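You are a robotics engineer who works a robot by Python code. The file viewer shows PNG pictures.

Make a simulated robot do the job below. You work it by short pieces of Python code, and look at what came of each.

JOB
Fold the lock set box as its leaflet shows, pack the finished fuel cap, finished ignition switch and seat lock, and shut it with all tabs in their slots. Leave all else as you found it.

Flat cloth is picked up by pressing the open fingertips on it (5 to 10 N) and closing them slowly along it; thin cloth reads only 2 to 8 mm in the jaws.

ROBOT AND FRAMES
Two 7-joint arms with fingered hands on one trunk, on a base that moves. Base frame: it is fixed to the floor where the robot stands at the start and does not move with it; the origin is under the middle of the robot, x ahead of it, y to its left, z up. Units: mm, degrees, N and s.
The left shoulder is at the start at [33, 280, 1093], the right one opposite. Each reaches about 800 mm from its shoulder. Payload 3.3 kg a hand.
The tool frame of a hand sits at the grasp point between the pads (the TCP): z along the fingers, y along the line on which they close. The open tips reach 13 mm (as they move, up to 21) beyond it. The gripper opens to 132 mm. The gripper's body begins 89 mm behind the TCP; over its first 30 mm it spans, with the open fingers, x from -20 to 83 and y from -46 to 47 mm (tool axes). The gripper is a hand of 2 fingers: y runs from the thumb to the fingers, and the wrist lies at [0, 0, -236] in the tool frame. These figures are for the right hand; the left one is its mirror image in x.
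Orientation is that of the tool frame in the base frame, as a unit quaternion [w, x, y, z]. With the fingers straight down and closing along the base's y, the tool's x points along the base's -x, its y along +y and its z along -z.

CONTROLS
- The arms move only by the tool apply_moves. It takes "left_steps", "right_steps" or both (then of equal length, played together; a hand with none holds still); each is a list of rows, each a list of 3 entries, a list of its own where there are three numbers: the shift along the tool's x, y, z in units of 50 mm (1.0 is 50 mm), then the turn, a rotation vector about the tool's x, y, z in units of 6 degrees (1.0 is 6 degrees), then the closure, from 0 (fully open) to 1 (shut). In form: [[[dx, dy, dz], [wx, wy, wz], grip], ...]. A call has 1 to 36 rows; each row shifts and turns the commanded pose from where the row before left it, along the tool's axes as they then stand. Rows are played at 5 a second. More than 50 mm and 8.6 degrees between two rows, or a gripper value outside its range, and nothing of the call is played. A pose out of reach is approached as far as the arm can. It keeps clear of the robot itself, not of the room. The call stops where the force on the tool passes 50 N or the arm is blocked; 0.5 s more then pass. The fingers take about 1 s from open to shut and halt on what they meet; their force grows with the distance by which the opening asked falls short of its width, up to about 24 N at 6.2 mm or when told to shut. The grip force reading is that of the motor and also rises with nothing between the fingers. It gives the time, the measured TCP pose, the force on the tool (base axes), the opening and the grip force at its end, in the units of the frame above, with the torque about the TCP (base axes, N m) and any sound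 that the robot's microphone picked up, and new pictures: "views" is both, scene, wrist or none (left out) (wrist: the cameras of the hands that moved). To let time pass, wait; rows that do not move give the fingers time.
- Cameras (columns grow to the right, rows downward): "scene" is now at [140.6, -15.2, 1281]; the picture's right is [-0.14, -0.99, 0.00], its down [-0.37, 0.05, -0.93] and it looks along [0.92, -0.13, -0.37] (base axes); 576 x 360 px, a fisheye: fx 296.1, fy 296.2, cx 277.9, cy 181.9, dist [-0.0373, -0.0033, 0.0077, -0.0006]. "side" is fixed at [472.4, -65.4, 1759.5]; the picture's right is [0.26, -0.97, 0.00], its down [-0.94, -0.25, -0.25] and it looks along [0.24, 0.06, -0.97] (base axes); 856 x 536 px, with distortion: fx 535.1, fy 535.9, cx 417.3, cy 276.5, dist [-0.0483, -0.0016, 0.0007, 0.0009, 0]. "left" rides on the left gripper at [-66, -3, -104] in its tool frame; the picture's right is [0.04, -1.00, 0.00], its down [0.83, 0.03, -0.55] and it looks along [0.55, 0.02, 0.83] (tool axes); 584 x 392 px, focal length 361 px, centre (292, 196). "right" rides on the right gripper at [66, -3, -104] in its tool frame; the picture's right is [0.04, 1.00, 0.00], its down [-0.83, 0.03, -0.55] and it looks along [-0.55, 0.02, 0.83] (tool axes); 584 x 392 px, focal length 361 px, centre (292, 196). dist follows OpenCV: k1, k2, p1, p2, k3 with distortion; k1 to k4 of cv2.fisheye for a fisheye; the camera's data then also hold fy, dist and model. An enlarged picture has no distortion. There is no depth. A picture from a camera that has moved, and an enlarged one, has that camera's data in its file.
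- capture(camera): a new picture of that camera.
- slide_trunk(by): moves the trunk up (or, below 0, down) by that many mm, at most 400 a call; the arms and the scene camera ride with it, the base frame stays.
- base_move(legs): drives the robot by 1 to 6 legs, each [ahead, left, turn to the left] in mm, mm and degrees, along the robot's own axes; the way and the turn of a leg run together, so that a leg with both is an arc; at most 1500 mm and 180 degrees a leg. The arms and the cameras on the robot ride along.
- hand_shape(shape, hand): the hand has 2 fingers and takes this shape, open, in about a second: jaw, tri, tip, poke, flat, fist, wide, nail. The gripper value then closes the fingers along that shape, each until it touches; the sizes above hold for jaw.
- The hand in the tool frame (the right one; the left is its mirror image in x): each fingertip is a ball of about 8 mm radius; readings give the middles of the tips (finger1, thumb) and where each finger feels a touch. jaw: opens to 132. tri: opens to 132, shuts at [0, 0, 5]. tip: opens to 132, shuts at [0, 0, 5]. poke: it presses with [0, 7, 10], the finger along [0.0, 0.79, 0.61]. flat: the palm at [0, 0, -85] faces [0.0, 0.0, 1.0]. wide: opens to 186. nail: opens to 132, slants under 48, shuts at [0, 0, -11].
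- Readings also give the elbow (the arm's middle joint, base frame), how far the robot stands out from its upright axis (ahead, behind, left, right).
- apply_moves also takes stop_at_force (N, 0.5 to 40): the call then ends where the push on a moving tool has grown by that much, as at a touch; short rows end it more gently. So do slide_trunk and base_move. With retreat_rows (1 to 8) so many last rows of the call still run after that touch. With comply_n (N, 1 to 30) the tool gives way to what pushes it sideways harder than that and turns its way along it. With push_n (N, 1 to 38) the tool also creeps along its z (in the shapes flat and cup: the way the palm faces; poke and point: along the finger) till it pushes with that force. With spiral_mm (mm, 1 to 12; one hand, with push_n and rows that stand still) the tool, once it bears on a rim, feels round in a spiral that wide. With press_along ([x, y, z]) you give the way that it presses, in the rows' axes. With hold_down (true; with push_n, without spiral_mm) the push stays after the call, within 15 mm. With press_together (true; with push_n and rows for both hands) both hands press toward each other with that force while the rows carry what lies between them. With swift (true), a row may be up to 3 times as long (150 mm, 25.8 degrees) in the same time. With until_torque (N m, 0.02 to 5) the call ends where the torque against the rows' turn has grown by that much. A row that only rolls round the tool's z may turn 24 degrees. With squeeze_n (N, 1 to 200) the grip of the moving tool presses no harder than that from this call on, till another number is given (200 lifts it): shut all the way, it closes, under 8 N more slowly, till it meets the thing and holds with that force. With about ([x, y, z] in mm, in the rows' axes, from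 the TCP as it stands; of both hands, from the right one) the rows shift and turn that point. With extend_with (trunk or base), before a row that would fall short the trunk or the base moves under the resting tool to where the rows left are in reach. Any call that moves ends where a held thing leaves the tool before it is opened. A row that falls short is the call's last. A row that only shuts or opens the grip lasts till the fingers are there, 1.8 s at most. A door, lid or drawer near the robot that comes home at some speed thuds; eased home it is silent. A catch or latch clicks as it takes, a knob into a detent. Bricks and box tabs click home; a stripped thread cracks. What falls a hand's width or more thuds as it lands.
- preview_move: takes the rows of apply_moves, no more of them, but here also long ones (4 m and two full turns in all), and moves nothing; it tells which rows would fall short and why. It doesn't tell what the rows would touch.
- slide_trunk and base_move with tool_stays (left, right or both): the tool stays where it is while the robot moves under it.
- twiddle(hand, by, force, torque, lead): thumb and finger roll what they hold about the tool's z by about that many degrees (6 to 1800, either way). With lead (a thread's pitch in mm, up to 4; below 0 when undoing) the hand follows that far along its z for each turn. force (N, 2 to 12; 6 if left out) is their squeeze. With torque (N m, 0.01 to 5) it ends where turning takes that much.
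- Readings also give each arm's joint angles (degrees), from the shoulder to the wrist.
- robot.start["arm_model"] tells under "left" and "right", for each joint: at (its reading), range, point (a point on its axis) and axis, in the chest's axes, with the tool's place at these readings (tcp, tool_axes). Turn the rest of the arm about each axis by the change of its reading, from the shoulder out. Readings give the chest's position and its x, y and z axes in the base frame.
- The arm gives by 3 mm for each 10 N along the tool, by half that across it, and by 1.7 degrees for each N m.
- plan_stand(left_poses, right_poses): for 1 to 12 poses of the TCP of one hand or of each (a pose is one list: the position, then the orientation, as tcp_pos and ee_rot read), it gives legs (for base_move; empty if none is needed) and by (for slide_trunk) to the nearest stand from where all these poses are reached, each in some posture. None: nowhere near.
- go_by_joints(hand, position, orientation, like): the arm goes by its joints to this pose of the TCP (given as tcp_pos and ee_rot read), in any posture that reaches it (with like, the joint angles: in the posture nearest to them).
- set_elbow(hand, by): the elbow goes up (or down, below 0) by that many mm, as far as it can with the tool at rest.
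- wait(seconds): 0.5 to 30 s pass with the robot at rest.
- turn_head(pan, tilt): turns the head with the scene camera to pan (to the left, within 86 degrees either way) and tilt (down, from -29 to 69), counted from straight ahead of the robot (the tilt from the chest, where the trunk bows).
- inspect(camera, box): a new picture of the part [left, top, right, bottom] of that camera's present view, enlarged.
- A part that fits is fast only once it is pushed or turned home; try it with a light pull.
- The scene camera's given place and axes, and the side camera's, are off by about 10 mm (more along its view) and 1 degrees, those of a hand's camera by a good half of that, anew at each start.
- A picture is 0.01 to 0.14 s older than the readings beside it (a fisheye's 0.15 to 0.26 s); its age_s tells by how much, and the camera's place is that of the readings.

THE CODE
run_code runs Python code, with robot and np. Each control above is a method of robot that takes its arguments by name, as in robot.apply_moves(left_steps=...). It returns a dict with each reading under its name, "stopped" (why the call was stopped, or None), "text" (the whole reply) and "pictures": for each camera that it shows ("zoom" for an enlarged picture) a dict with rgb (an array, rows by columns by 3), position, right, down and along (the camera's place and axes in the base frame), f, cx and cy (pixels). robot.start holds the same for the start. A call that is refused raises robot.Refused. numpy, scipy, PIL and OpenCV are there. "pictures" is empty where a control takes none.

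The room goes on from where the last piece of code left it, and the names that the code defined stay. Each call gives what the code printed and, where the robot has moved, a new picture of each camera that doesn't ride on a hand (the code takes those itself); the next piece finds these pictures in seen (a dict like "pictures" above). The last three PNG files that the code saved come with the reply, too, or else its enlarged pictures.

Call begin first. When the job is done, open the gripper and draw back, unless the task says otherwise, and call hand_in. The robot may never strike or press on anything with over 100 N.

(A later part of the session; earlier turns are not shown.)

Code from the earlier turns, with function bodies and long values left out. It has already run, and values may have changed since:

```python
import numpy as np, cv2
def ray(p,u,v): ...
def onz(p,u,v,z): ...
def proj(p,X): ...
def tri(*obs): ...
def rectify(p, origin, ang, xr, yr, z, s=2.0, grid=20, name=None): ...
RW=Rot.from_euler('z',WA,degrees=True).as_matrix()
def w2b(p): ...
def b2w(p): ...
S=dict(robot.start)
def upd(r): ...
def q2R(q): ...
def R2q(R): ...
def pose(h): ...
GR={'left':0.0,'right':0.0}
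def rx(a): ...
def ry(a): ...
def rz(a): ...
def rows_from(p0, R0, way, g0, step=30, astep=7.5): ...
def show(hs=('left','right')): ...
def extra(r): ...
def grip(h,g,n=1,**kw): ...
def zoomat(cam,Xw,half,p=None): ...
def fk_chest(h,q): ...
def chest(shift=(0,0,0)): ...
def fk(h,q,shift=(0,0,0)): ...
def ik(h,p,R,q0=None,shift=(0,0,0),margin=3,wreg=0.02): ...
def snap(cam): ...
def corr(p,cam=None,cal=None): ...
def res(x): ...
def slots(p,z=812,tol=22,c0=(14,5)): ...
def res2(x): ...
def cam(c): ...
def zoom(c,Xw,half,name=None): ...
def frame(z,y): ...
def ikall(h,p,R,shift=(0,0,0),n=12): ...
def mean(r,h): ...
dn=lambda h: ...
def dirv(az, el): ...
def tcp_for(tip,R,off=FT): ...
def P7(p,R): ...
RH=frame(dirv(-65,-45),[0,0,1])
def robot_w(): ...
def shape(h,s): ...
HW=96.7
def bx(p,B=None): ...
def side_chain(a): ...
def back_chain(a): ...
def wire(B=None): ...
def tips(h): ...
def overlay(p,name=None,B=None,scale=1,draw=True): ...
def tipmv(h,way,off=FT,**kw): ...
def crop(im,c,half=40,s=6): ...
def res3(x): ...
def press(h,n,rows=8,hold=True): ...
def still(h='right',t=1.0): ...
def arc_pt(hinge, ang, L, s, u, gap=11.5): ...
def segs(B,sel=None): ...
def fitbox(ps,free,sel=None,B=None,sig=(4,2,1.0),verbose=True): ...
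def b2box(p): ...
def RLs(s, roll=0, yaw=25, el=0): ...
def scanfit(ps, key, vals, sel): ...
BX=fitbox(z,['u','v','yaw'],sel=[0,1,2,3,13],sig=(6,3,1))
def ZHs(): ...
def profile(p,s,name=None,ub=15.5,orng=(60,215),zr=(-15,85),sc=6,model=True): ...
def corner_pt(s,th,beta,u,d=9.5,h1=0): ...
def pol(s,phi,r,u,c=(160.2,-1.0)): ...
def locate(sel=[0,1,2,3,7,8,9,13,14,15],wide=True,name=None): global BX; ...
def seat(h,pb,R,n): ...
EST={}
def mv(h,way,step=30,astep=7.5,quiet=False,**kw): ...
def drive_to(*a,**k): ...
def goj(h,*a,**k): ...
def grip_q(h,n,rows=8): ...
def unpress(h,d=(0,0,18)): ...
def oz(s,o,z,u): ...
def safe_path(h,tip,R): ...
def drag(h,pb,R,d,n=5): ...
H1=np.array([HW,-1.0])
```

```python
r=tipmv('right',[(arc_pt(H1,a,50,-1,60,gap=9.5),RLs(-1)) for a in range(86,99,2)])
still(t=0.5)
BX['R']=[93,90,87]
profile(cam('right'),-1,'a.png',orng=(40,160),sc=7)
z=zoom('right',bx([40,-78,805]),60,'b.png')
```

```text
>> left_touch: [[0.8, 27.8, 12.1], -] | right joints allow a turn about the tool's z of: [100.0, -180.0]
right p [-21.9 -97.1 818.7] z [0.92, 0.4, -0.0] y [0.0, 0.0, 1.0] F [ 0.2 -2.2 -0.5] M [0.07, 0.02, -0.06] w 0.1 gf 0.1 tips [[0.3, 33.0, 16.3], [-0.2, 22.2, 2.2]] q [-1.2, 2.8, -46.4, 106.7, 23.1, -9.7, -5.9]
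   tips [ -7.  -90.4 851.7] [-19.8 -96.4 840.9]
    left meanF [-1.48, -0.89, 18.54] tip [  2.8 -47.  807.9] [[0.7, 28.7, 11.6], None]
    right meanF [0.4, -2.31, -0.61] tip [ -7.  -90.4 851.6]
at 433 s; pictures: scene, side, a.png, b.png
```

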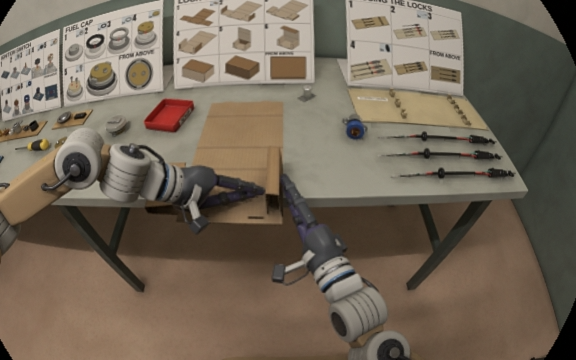

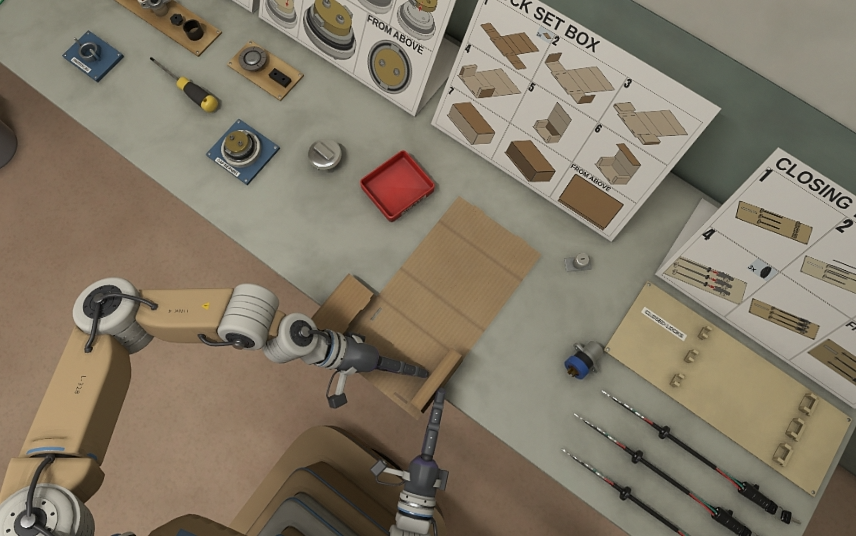

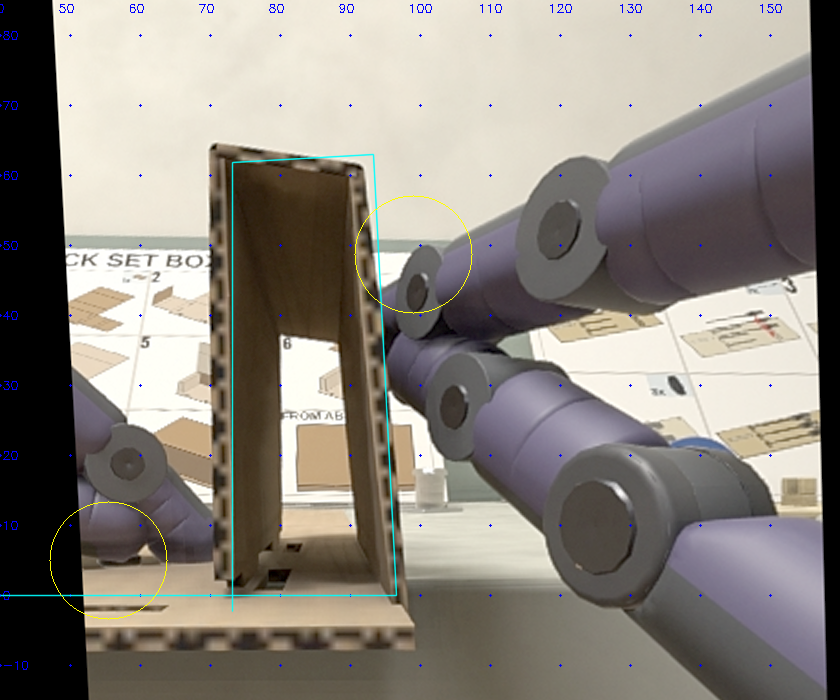

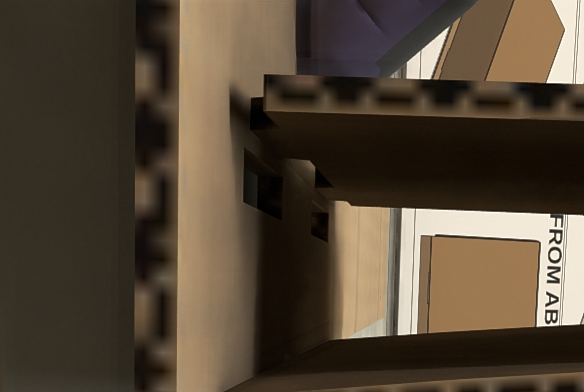

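```python
def slide(h,dw,n,step=1.5):
    EST.pop(h,None);p,R_=pose(h)
    r=mv(h,(p+np.array(dw,float),R_,GR[h]),step=step,push_n=n,press_along=dn(h),quiet=True);extra(r)
    print('  ',h,b2box(tips(h)[0]),'FL',RW.T@np.array(S['left_force']),'FR',RW.T@np.array(S['right_force']))
    return r
r=upd(robot.apply_moves(left_steps=[[[0,0,0],[0,0,0],0]]*6,push_n=2.5,press_along=dn('left')));extra(r)
print(b2box(tips('left')[0]),RW.T@np.array(S['left_force']))
slide('left',rz(BX['yaw'])@[0,-7,0],2.5)
profile(cam('right'),-1,'a.png',orng=(40,160),sc=7)
z=zoom('right',bx([40,-78,805]),60,'b.png')
```

```text
>> left joints allow a turn about the tool's z of: [260.0, -100.0]
[ 68.5 -56.1 808.7] [-0.3  1.7  2.4]
  >> left joints allow a turn about the tool's z of: [270.0, -100.0]
   left [ 69.2 -62.1 809.3] FL [-0.4  3.9  3.4] FR [ 0.1 -2.1 -0.6]
at 436 s; pictures: scene, side, a.png, b.png
```

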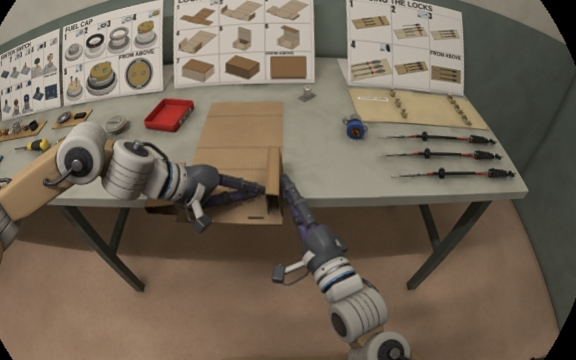

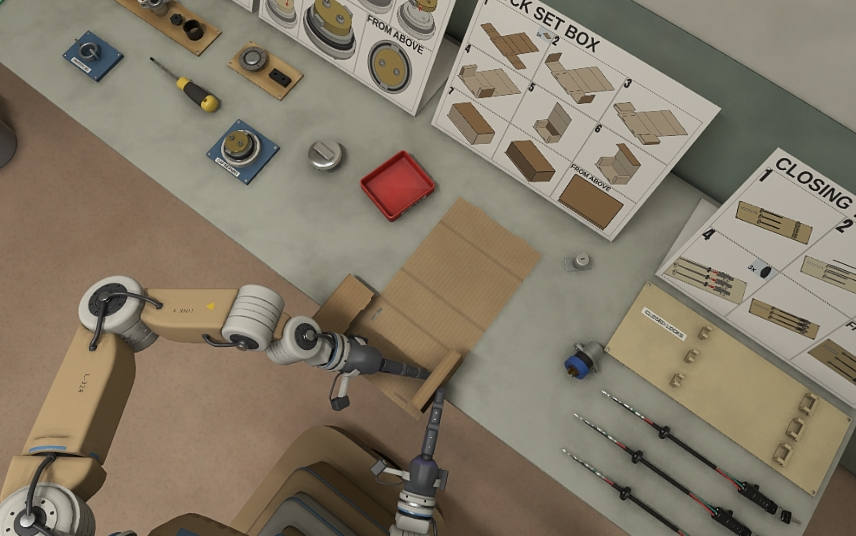

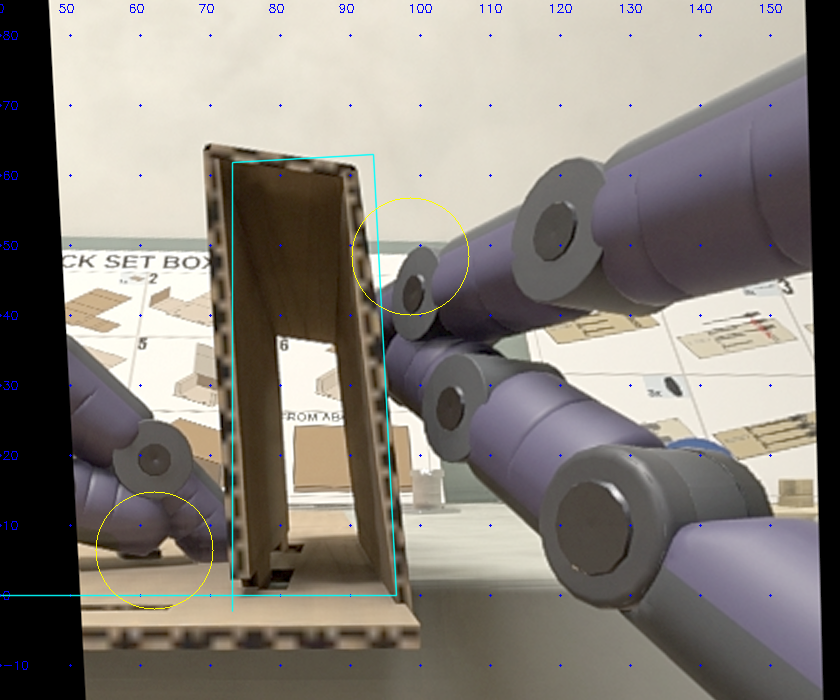

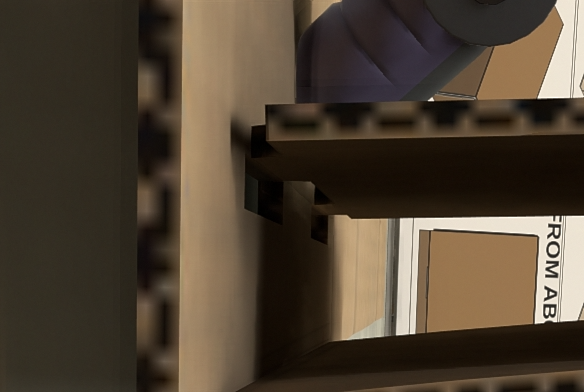

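```python
r=slide('left',rz(BX['yaw'])@[0,-4.5,0],2.5)
profile(cam('right'),-1,'a.png',orng=(40,160),sc=7)
z=zoom('right',bx([40,-78,805]),60,'b.png')
```

```text
>> left joints allow a turn about the tool's z of: [270.0, -100.0] | heard: click, click
   left [ 69.1 -67.3 807.8] FL [-0.   2.2  3.1] FR [ 0.4 -0.9 -0.3]
at 436 s; pictures: scene, side, a.png, b.png
```

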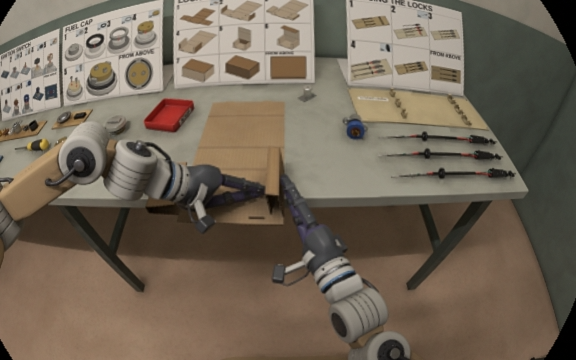

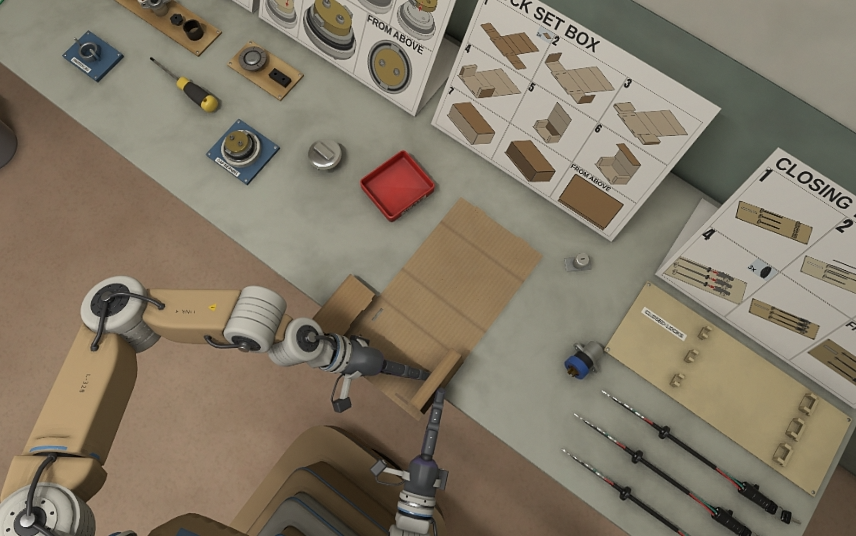

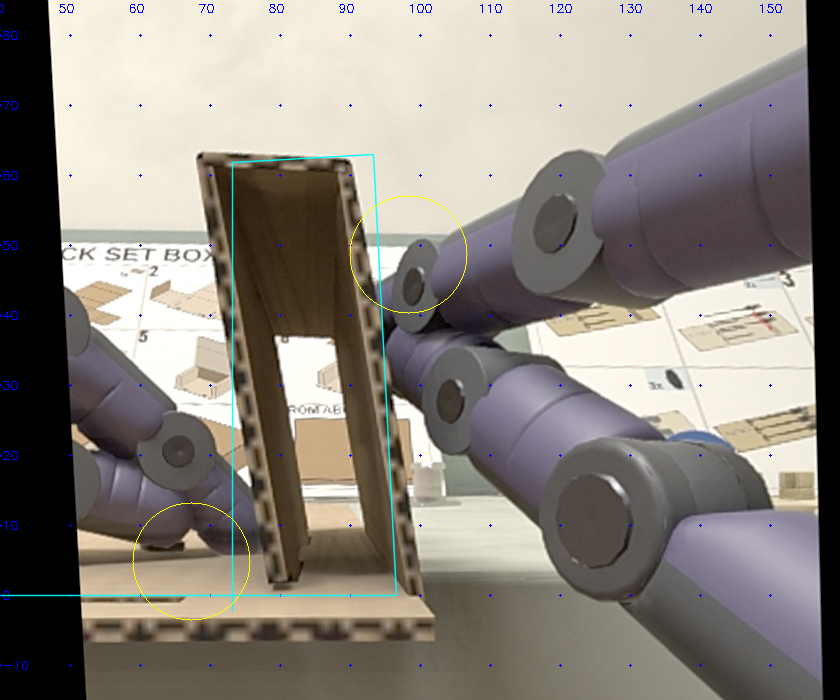

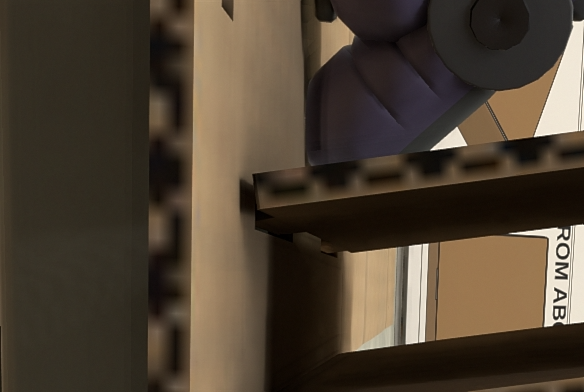

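```python
r=tipmv('right',[(arc_pt(H1,a,50,-1,60,gap=9.5),RLs(-1)) for a in (92,86,80,72)],quiet=True);extra(r)
unpress('left',(0,3,14))
tipmv('left',(bx([68,-48,826]),RH),quiet=True)
BX['R']=[85,95,85];z=locate(wide=False)
profile(cam('right'),-1,'a.png',orng=(40,160),sc=7)
```

```text
>> right joints allow a turn about the tool's z of: [130.0, -190.0]
fit {'u': -64.8, 'v': 6.7, 'yaw': -1.8, 'R': [85, 95, 85], 'L': [0, 92, 83], 'B': [0, 0, 0]}
at 439 s; pictures: scene, side, a.png
```

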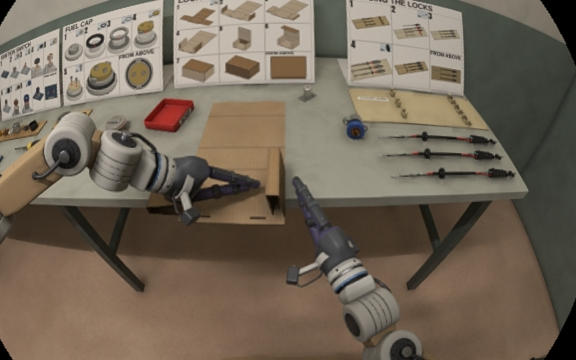

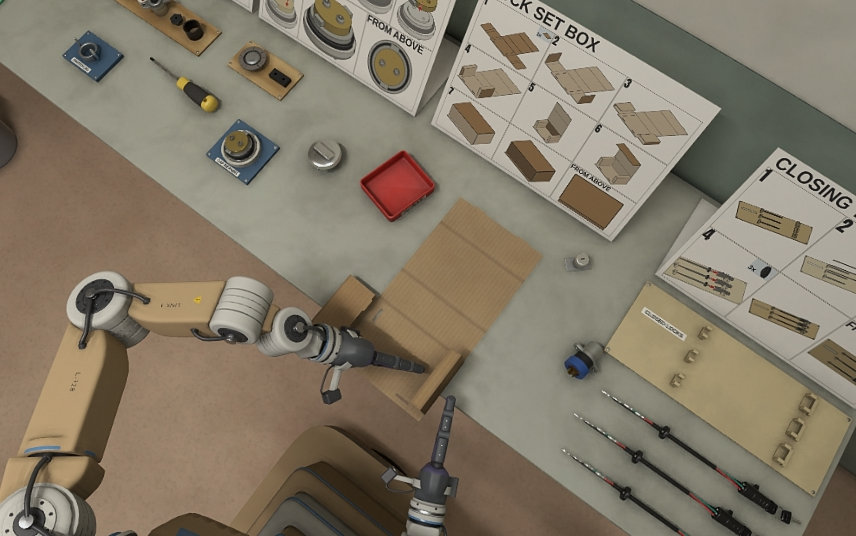

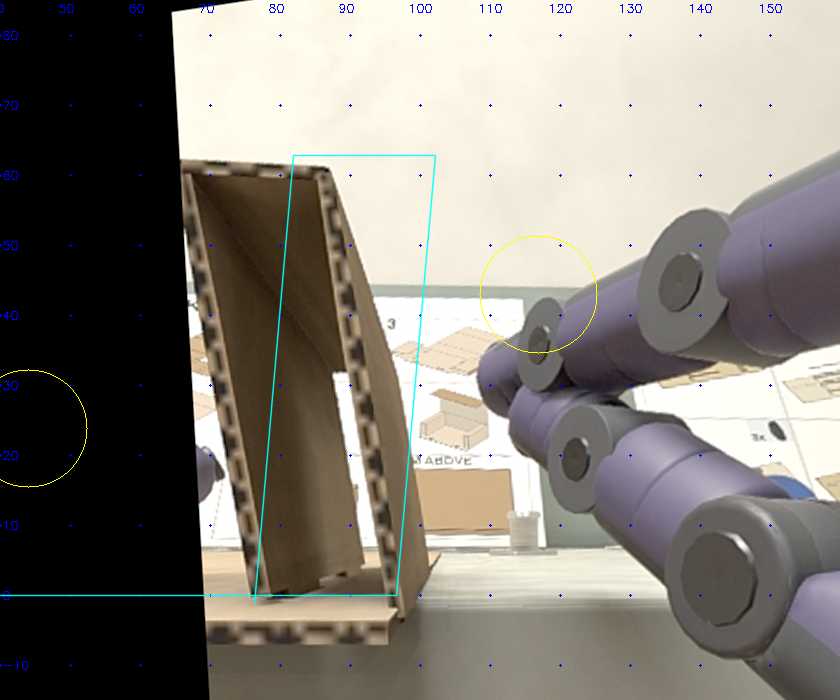

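```python
BX['R']=[100,79,100]
tipmv('right',[(oz(-1,125,50,-15),RLs(-1))],quiet=True)
tipmv('left',(bx([70,-20,880]),RH),quiet=True)
p_l=tips('left')[0].copy();p_r=tips('right')[0].copy()
r=upd(robot.base_move(legs=[[0,110,0]],tool_stays='both'));EST.clear();extra(r);print(robot_w(),tips('left')[0]-p_l,tips('right')[0]-p_r)
R0=RLs(-1,30,yaw=4)
print(safe_path('right',oz(-1,50,48,-15),R0))
seat('left',(75,-15),RH,15)
tipmv('right',[(oz(-1,52,48,-15),R0)])
```

```text
(np.float64(-472.8696107688928), np.float64(20.82165246266109), -0.5) [-0.6 -2.2 -1.3] [ 1.2 -2.4  0.6]
every row is in reach
   seated [ 76.9 -16.5 808.6] [ 0.1 -0.8 17. ]
  >> left_touch: [[0.9, 30.4, 12.3], -] | right joints allow a turn about the tool's z of: [60.0, -120.0]
right p [-97.1 -60.6 821.6] z [1.0, 0.04, 0.0] y [-0.02, 0.5, 0.86] F [ 0.7 -0.6  0.7] M [-0.01, -0.04, 0.02] w 0.1 gf 0.0 tips [[0.3, 33.0, 16.3], [-0.2, 22.2, 2.2]] q [-20.2, -2.9, -51.5, 114.2, 42.6, 6.5, -52.1]
   tips [-81.5 -43.2 850. ] [-95.4 -49.6 840.9]
at 450 s; pictures: scene, side
```

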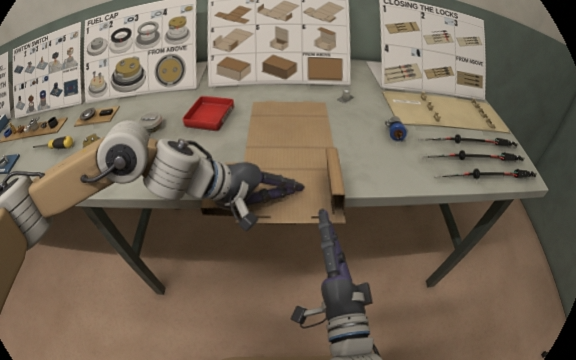

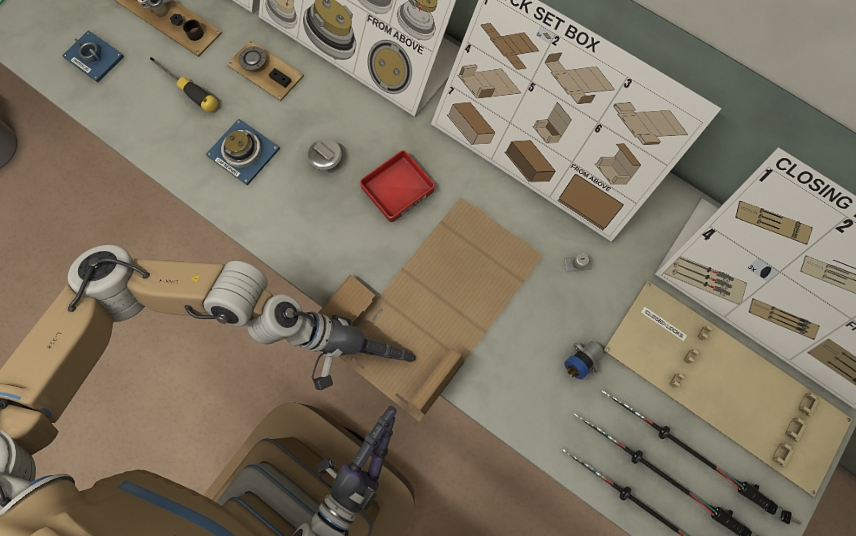

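```python
R0=RLs(-1,-5,yaw=2)
tipmv('right',[(oz(-1,50,50,-15),R0),(oz(-1,50,50,42),R0)],quiet=True)
profile(cam('right'),-1,'b.png',orng=(40,160),sc=7)
for o in (57,60,63,66):
    r=tipmv('right',(oz(-1,o,50,42),R0),quiet=True,step=3)
    r2=upd(robot.wait(seconds=0.5));print(o,b2box(tips('right')[0]),mean(r2,'right'),mean(r2,'left'),[l for l in (r['text']+r2['text']).split('\n') if 'heard' in l])
    if abs(mean(r2,'right')[1])>4.5: break
profile(cam('right'),-1,'a.png',orng=(40,160),sc=7)
```

```text
>> left_touch: [[0.1, 30.8, 11.7], -] | right hand out of reach, approached as far as the arm can: row 4 (row 4: the arm would meet the robot's body; short by 4.0 mm and 7.0 degrees) | right joints allow a turn about the tool's z of: [0.0, -30.0]
57 [ 40.9 -58.5 851.5] [ 0.1 -0.3 -0.1] [-0.6 -0.2 13.8] []
60 [ 41.8 -59.5 853.7] [-0.1  0.  -0.1] [ 0.4 -2.4 16.3] []
63 [ 42.  -61.6 854.3] [ 0.2  0.2 -0.4] [-0.6  0.1 16.3] []
66 [ 40.7 -65.1 852. ] [-0.1  0.3  0.1] [ 0.8 -2.8 16. ] []
at 460 s; pictures: scene, side, b.png, a.png
```

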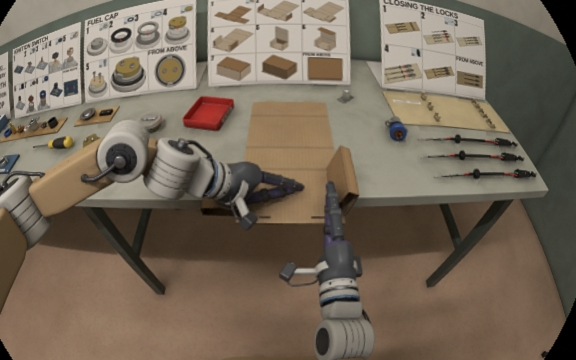

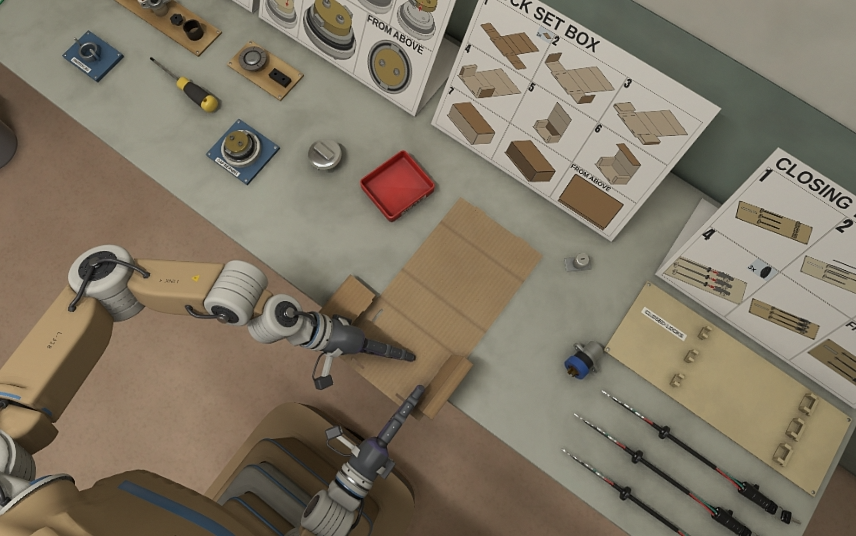

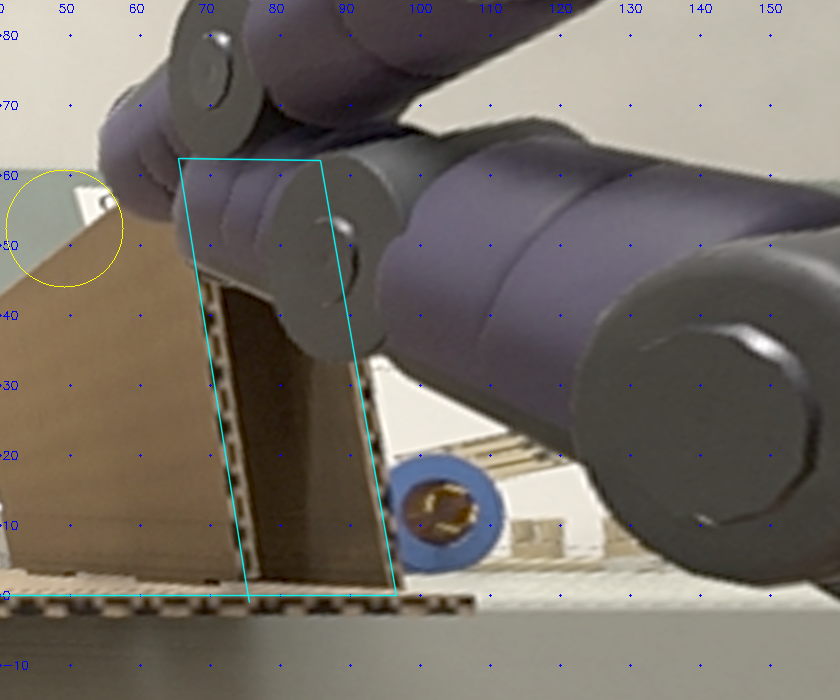

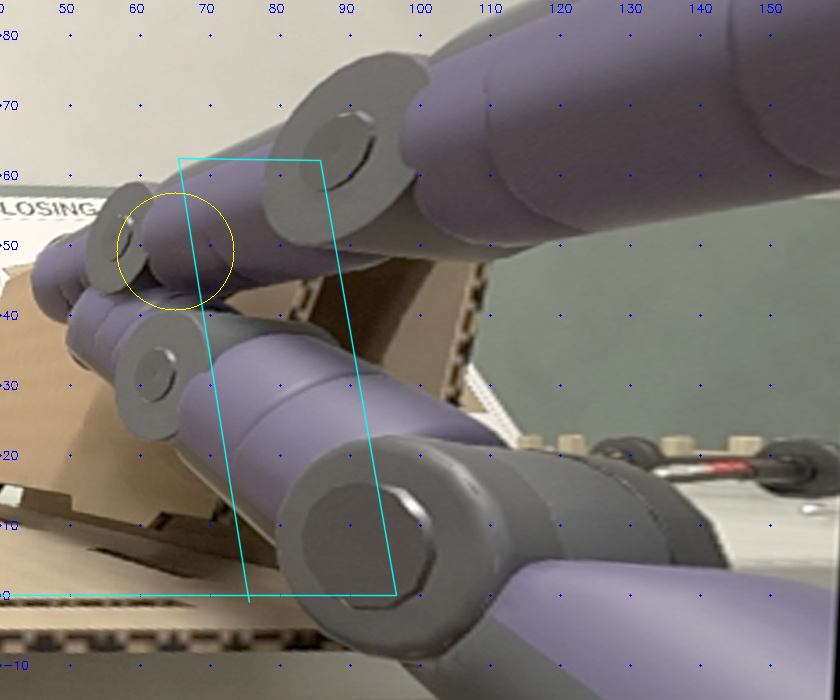

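```python
tipmv('right',[(oz(-1,58,52,-15),RLs(-1,0,yaw=6)),(oz(-1,135,45,-20),RLs(-1,0))],quiet=True)
unpress('left',(0,0,16))
BX['R']=[72,92,85];z=locate(wide=False)
profile(cam('right'),-1,'a.png',orng=(40,160),sc=7)
```

```text
fit {'u': -66.2, 'v': 15.2, 'yaw': -2.9, 'R': [72, 92, 85], 'L': [0, 92, 83], 'B': [0, 0, 0]}
at 463 s; pictures: scene, side, a.png
```

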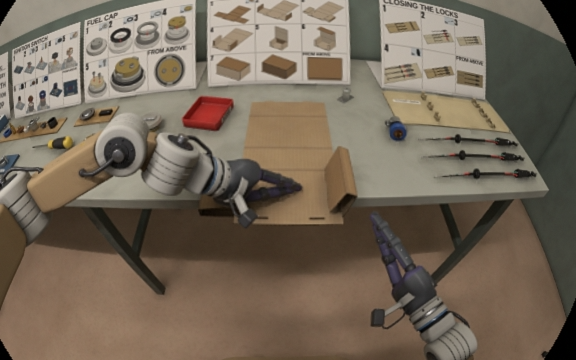

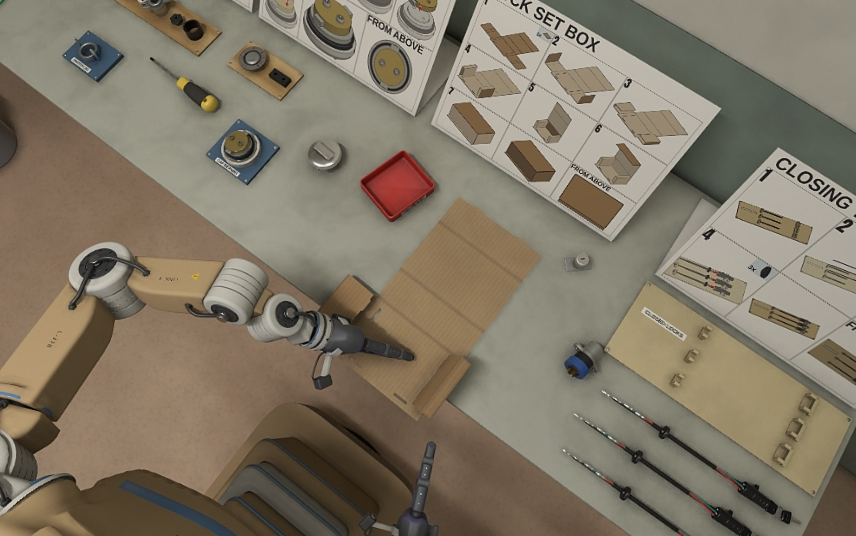

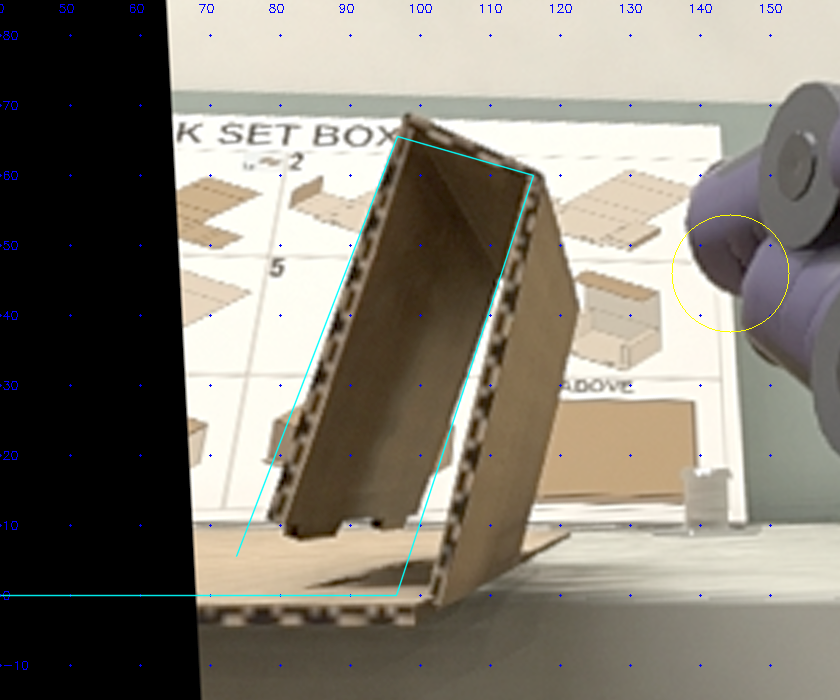

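```python
tipmv('left',(bx([100,10,880]),RH),quiet=True)
BX['R']=[76,79,96.4];BX['v']=10.5
z=locate(sel=[0,7,8,9,13,14,15],wide=False,name='b.png')
profile(cam('right'),-1,'a.png',orng=(40,160),sc=7)
```

```text
fit {'u': -66.3, 'v': 14.6, 'yaw': -2.8, 'R': [76.0, 79.0, 96.4], 'L': [0, 92, 83], 'B': [0, 0, 0]}
at 464 s; pictures: scene, side, b.png, a.png
```

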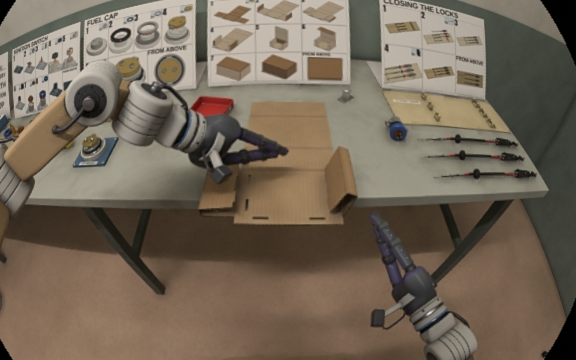

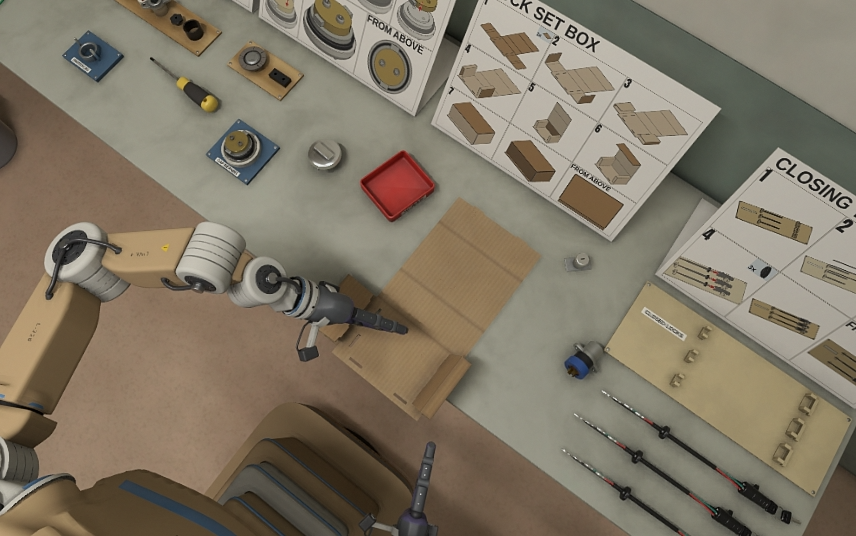

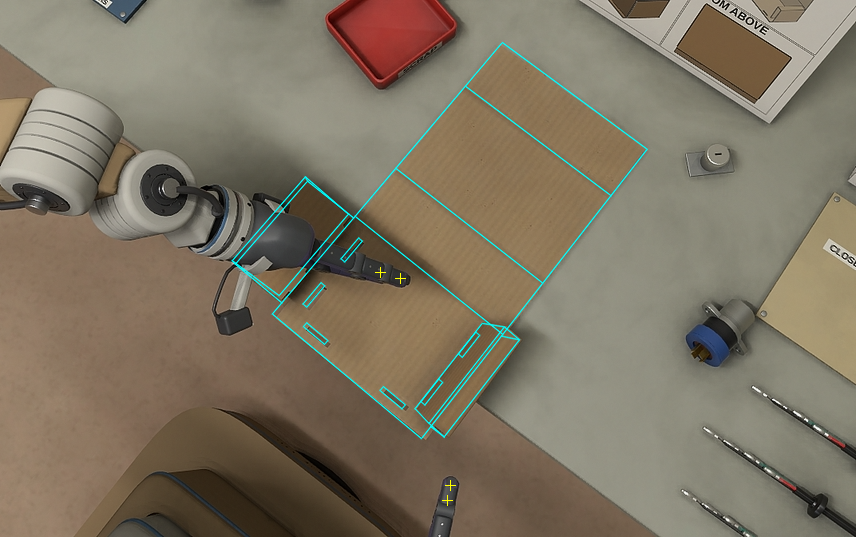

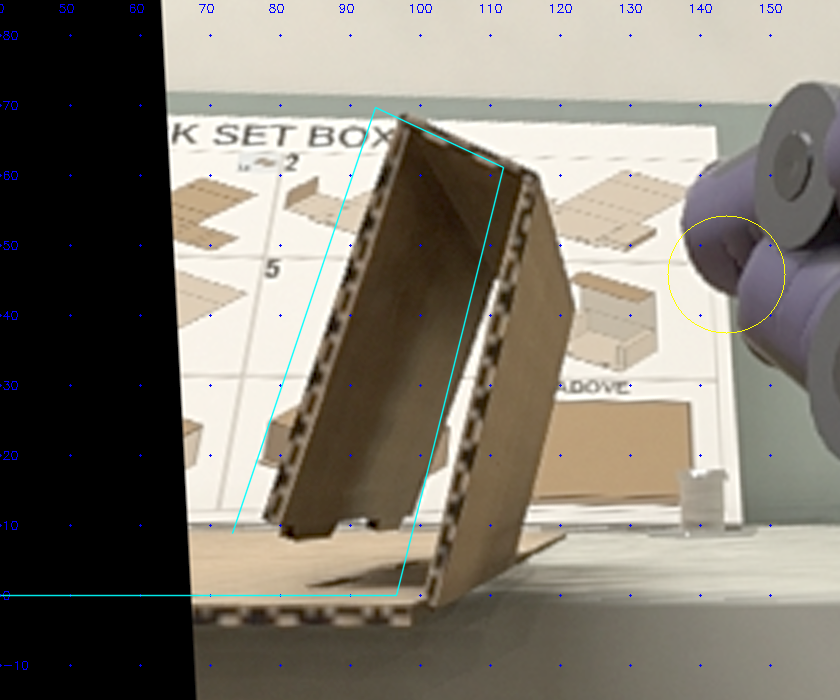

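```python
def seat2(h,pb,R,n,z0=826):
    tipmv(h,(bx([pb[0],pb[1]*0.85,z0]),R),quiet=True)
    tipmv(h,(bx([pb[0],pb[1],814]),R),quiet=True,step=7)
    tipmv(h,(bx([pb[0],pb[1],812.5]),R),quiet=True,step=7)
    print('   hover',b2box(tips(h)[0]))
    grip_q(h,n)
    print('   seated',b2box(tips(h)[0]),RW.T@np.array(S[h+'_force']))
tipmv('left',(bx([72,-40,850]),RH),quiet=True)
seat2('left',(70,-64),RH,9)
RP=frame(dirv(45+BX['yaw'],-45),[0,0,1])
print(safe_path('right',oz(-1,100,100,60),RP))
tipmv('right',[(oz(-1,140,95,0),RLs(-1,0,30,-15)),(oz(-1,100,95,62),RP)])
overlay(zoom('left',bx([70,-70,810]),110),'a.png',draw=False)
overlay(zoom('side',bx([70,-70,820]),45),'b.png')
overlay(cam('right'),'c.png',scale=1.5)
```

```text
hover [ 70.5 -66.3 813.6]
   seated [ 71.8 -65.3 809.3] [-0.2  0.8  8.8]
every row is in reach
  >> left_touch: [[0.2, 32.4, 10.5], -] | right hand out of reach, approached as far as the arm can: row 3 (row 3: joint 4 at its end (1 is at the shoulder); short by 11.0 mm and 3.0 degrees) | right joints allow a turn about the tool's z of: [160.0, -190.0]
right p [ -94.5 -135.2  858.5] z [0.87, 0.44, -0.22] y [0.19, 0.1, 0.98] F [-0.6 -0.4 -0.2] M [0.01, 0.0, -0.01] w 0.1 gf 0.1 tips [[0.3, 33.0, 16.3], [-0.2, 22.2, 2.2]] q [-19.0, 29.2, -20.7, 143.9, 0.6, -34.2, 16.8]
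   tips [ -74.1 -124.5  887.2] [ -88.3 -132.2  879.7]
at 471 s; pictures: scene, side, a.png, b.png, c.png
```

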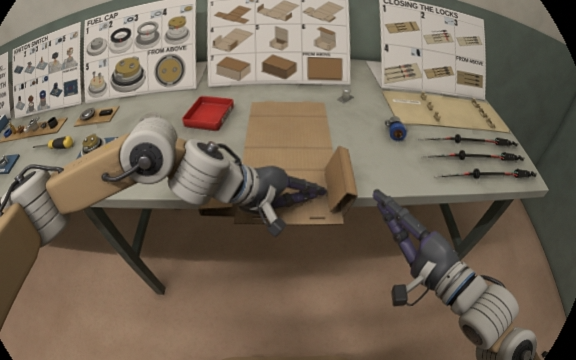

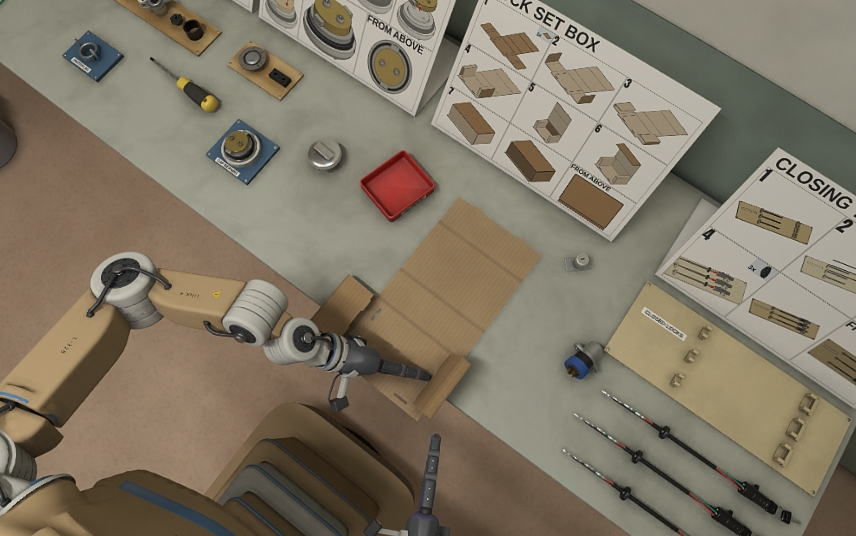

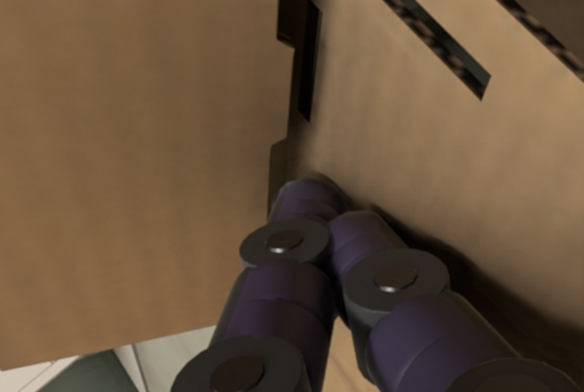

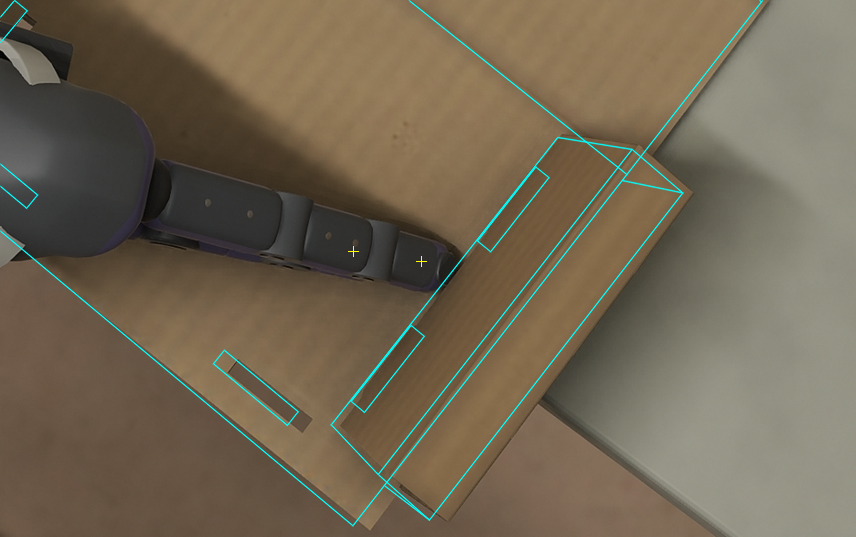

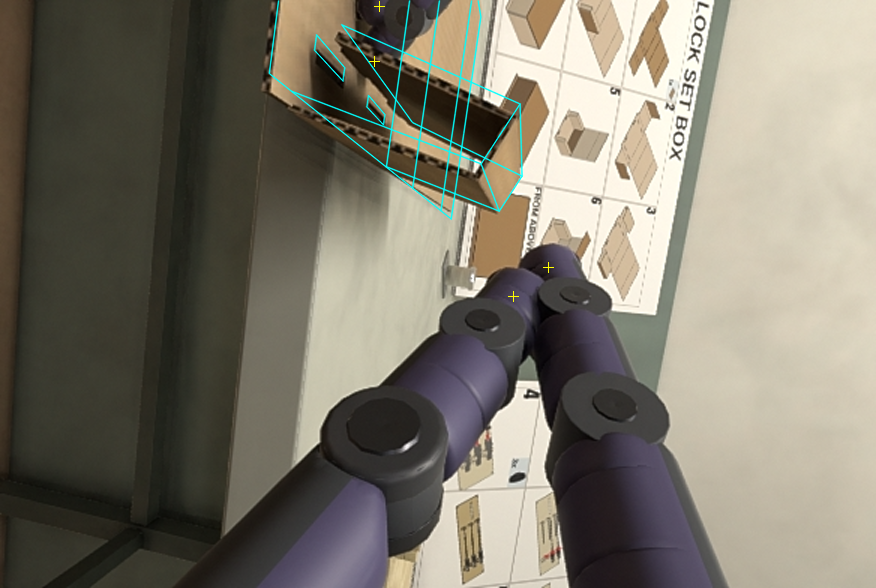

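```python
BX['v']-=4
z=zoom('side',bx([70,-30,810]),85)
BX=fitbox(z,['u','v','yaw'],sel=[0,3,9,13],sig=(3,1.5))
scanfit([z],('R',0),np.arange(65,95),[10])
print(b2box(tips('left')[0]))
print(safe_path('right',oz(-1,100,95,62),RP))
tipmv('right',[(oz(-1,100,95,62),RP)])
overlay(zoom('side',bx([70,-70,820]),45),'b.png')
overlay(cam('right'),'c.png',scale=1.5)
```

```text
fit {'u': -65.6, 'v': 11.1, 'yaw': -2.1, 'R': [76.0, 79.0, 96.4], 'L': [0, 92, 83], 'B': [0, 0, 0]}
scan ('R', 0) 84.0
[ 69.4 -62.8 809.1]
right hand would fall short: row 1, 2, 3, 4, 5 (row 1: joint 4 at its end (1 is at the shoulder); short by 12.0 mm and 6.0 degrees; another posture of the arm reaches the last pose; with extend_with the robot looks for a place from which the rows are in reach)
  >> left_touch: [[-0.3, 30.8, 9.7], -] | right hand out of reach, approached as far as the arm can: row 1 (row 1: joint 4 at its end (1 is at the shoulder); short by 12.0 mm and 6.0 degrees) | right joints allow a turn about the tool's z of: [150.0, -190.0]
right p [ -92.1 -136.3  860.2] z [0.87, 0.44, -0.23] y [0.2, 0.1, 0.97] F [-0.5  0.7  0.1] M [0.01, -0.02, -0.01] w 0.1 gf 0.0 tips [[0.3, 33.0, 16.3], [-0.2, 22.2, 2.2]] q [-17.8, 29.3, -20.9, 144.2, 0.2, -36.0, 17.4]
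   tips [ -71.4 -125.5  888.7] [ -85.6 -133.3  881.3]
at 472 s; pictures: scene, side, b.png, c.png
```

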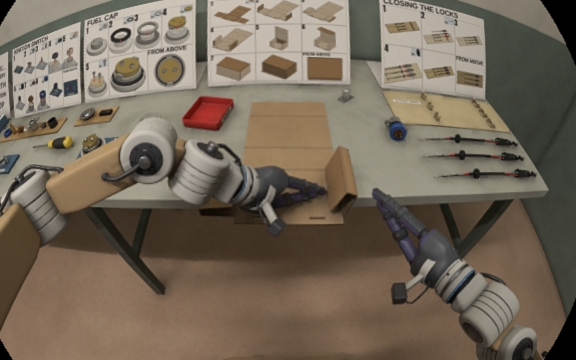

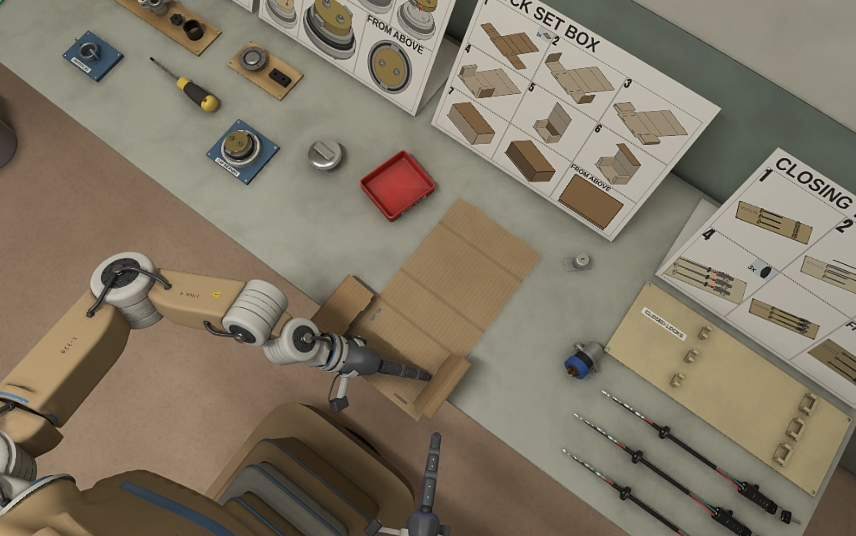

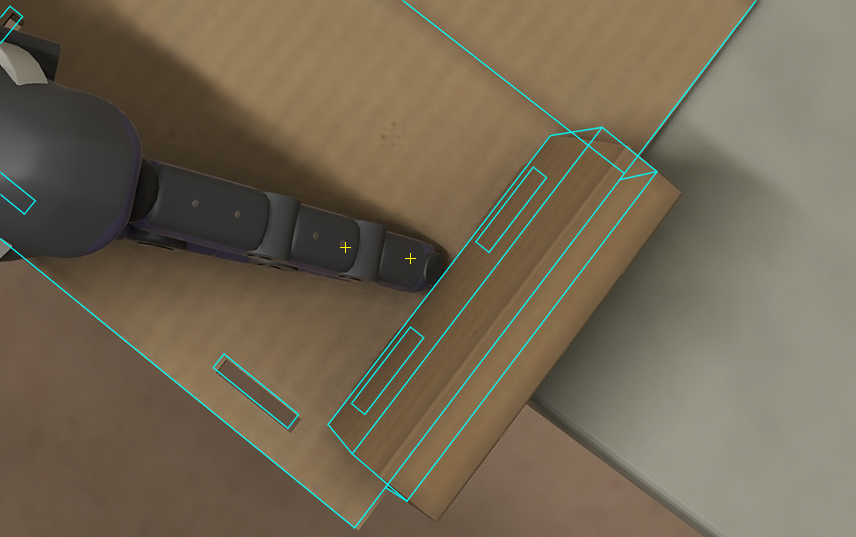

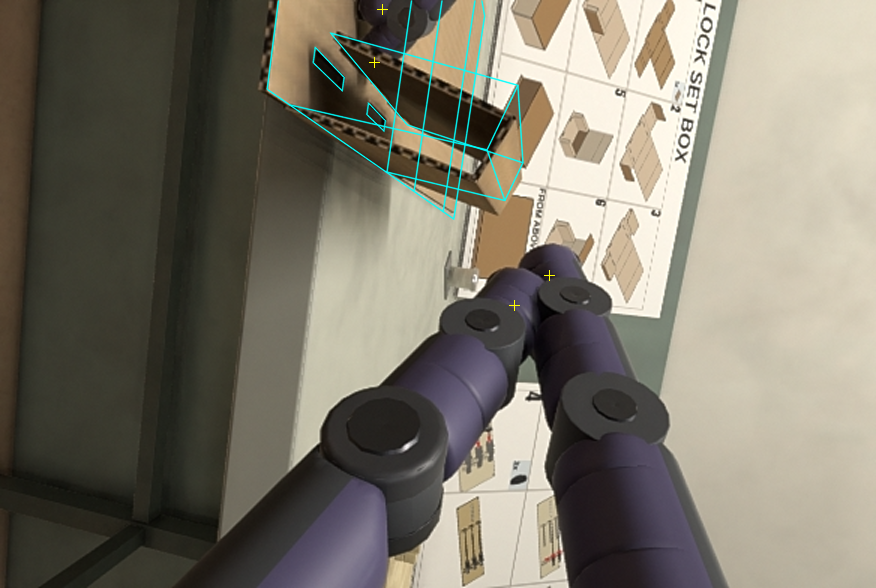

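```python
BX['R']=[76,79,96.4]
Rn=pose('right')[1]
tipmv('right',[(oz(-1,135,105,62),Rn)],quiet=True)
print(safe_path('right',oz(-1,100,95,62),RP))
tipmv('right',[(oz(-1,100,95,62),RP)])
overlay(zoom('side',bx([70,-70,820]),45),'b.png')
overlay(cam('right'),'c.png',scale=1.5)
```

```text
every row is in reach
  >> left_touch: [[0.1, 31.0, 10.7], -] | right joints allow a turn about the tool's z of: [50.0, -290.0]
right p [ -31.1 -113.2  885.7] z [0.52, 0.47, -0.71] y [0.52, 0.48, 0.71] F [-0.2 -0.8  0.3] M [-0.01, 0.02, -0.02] w 0.1 gf 0.0 tips [[0.3, 33.0, 16.3], [-0.2, 22.2, 2.2]] q [71.6, 42.0, -53.5, 129.0, -78.8, -26.5, 119.8]
   tips [ -5.5 -89.5 897.5] [ -18.2 -101.7  899.8]
at 476 s; pictures: scene, side, b.png, c.png
```

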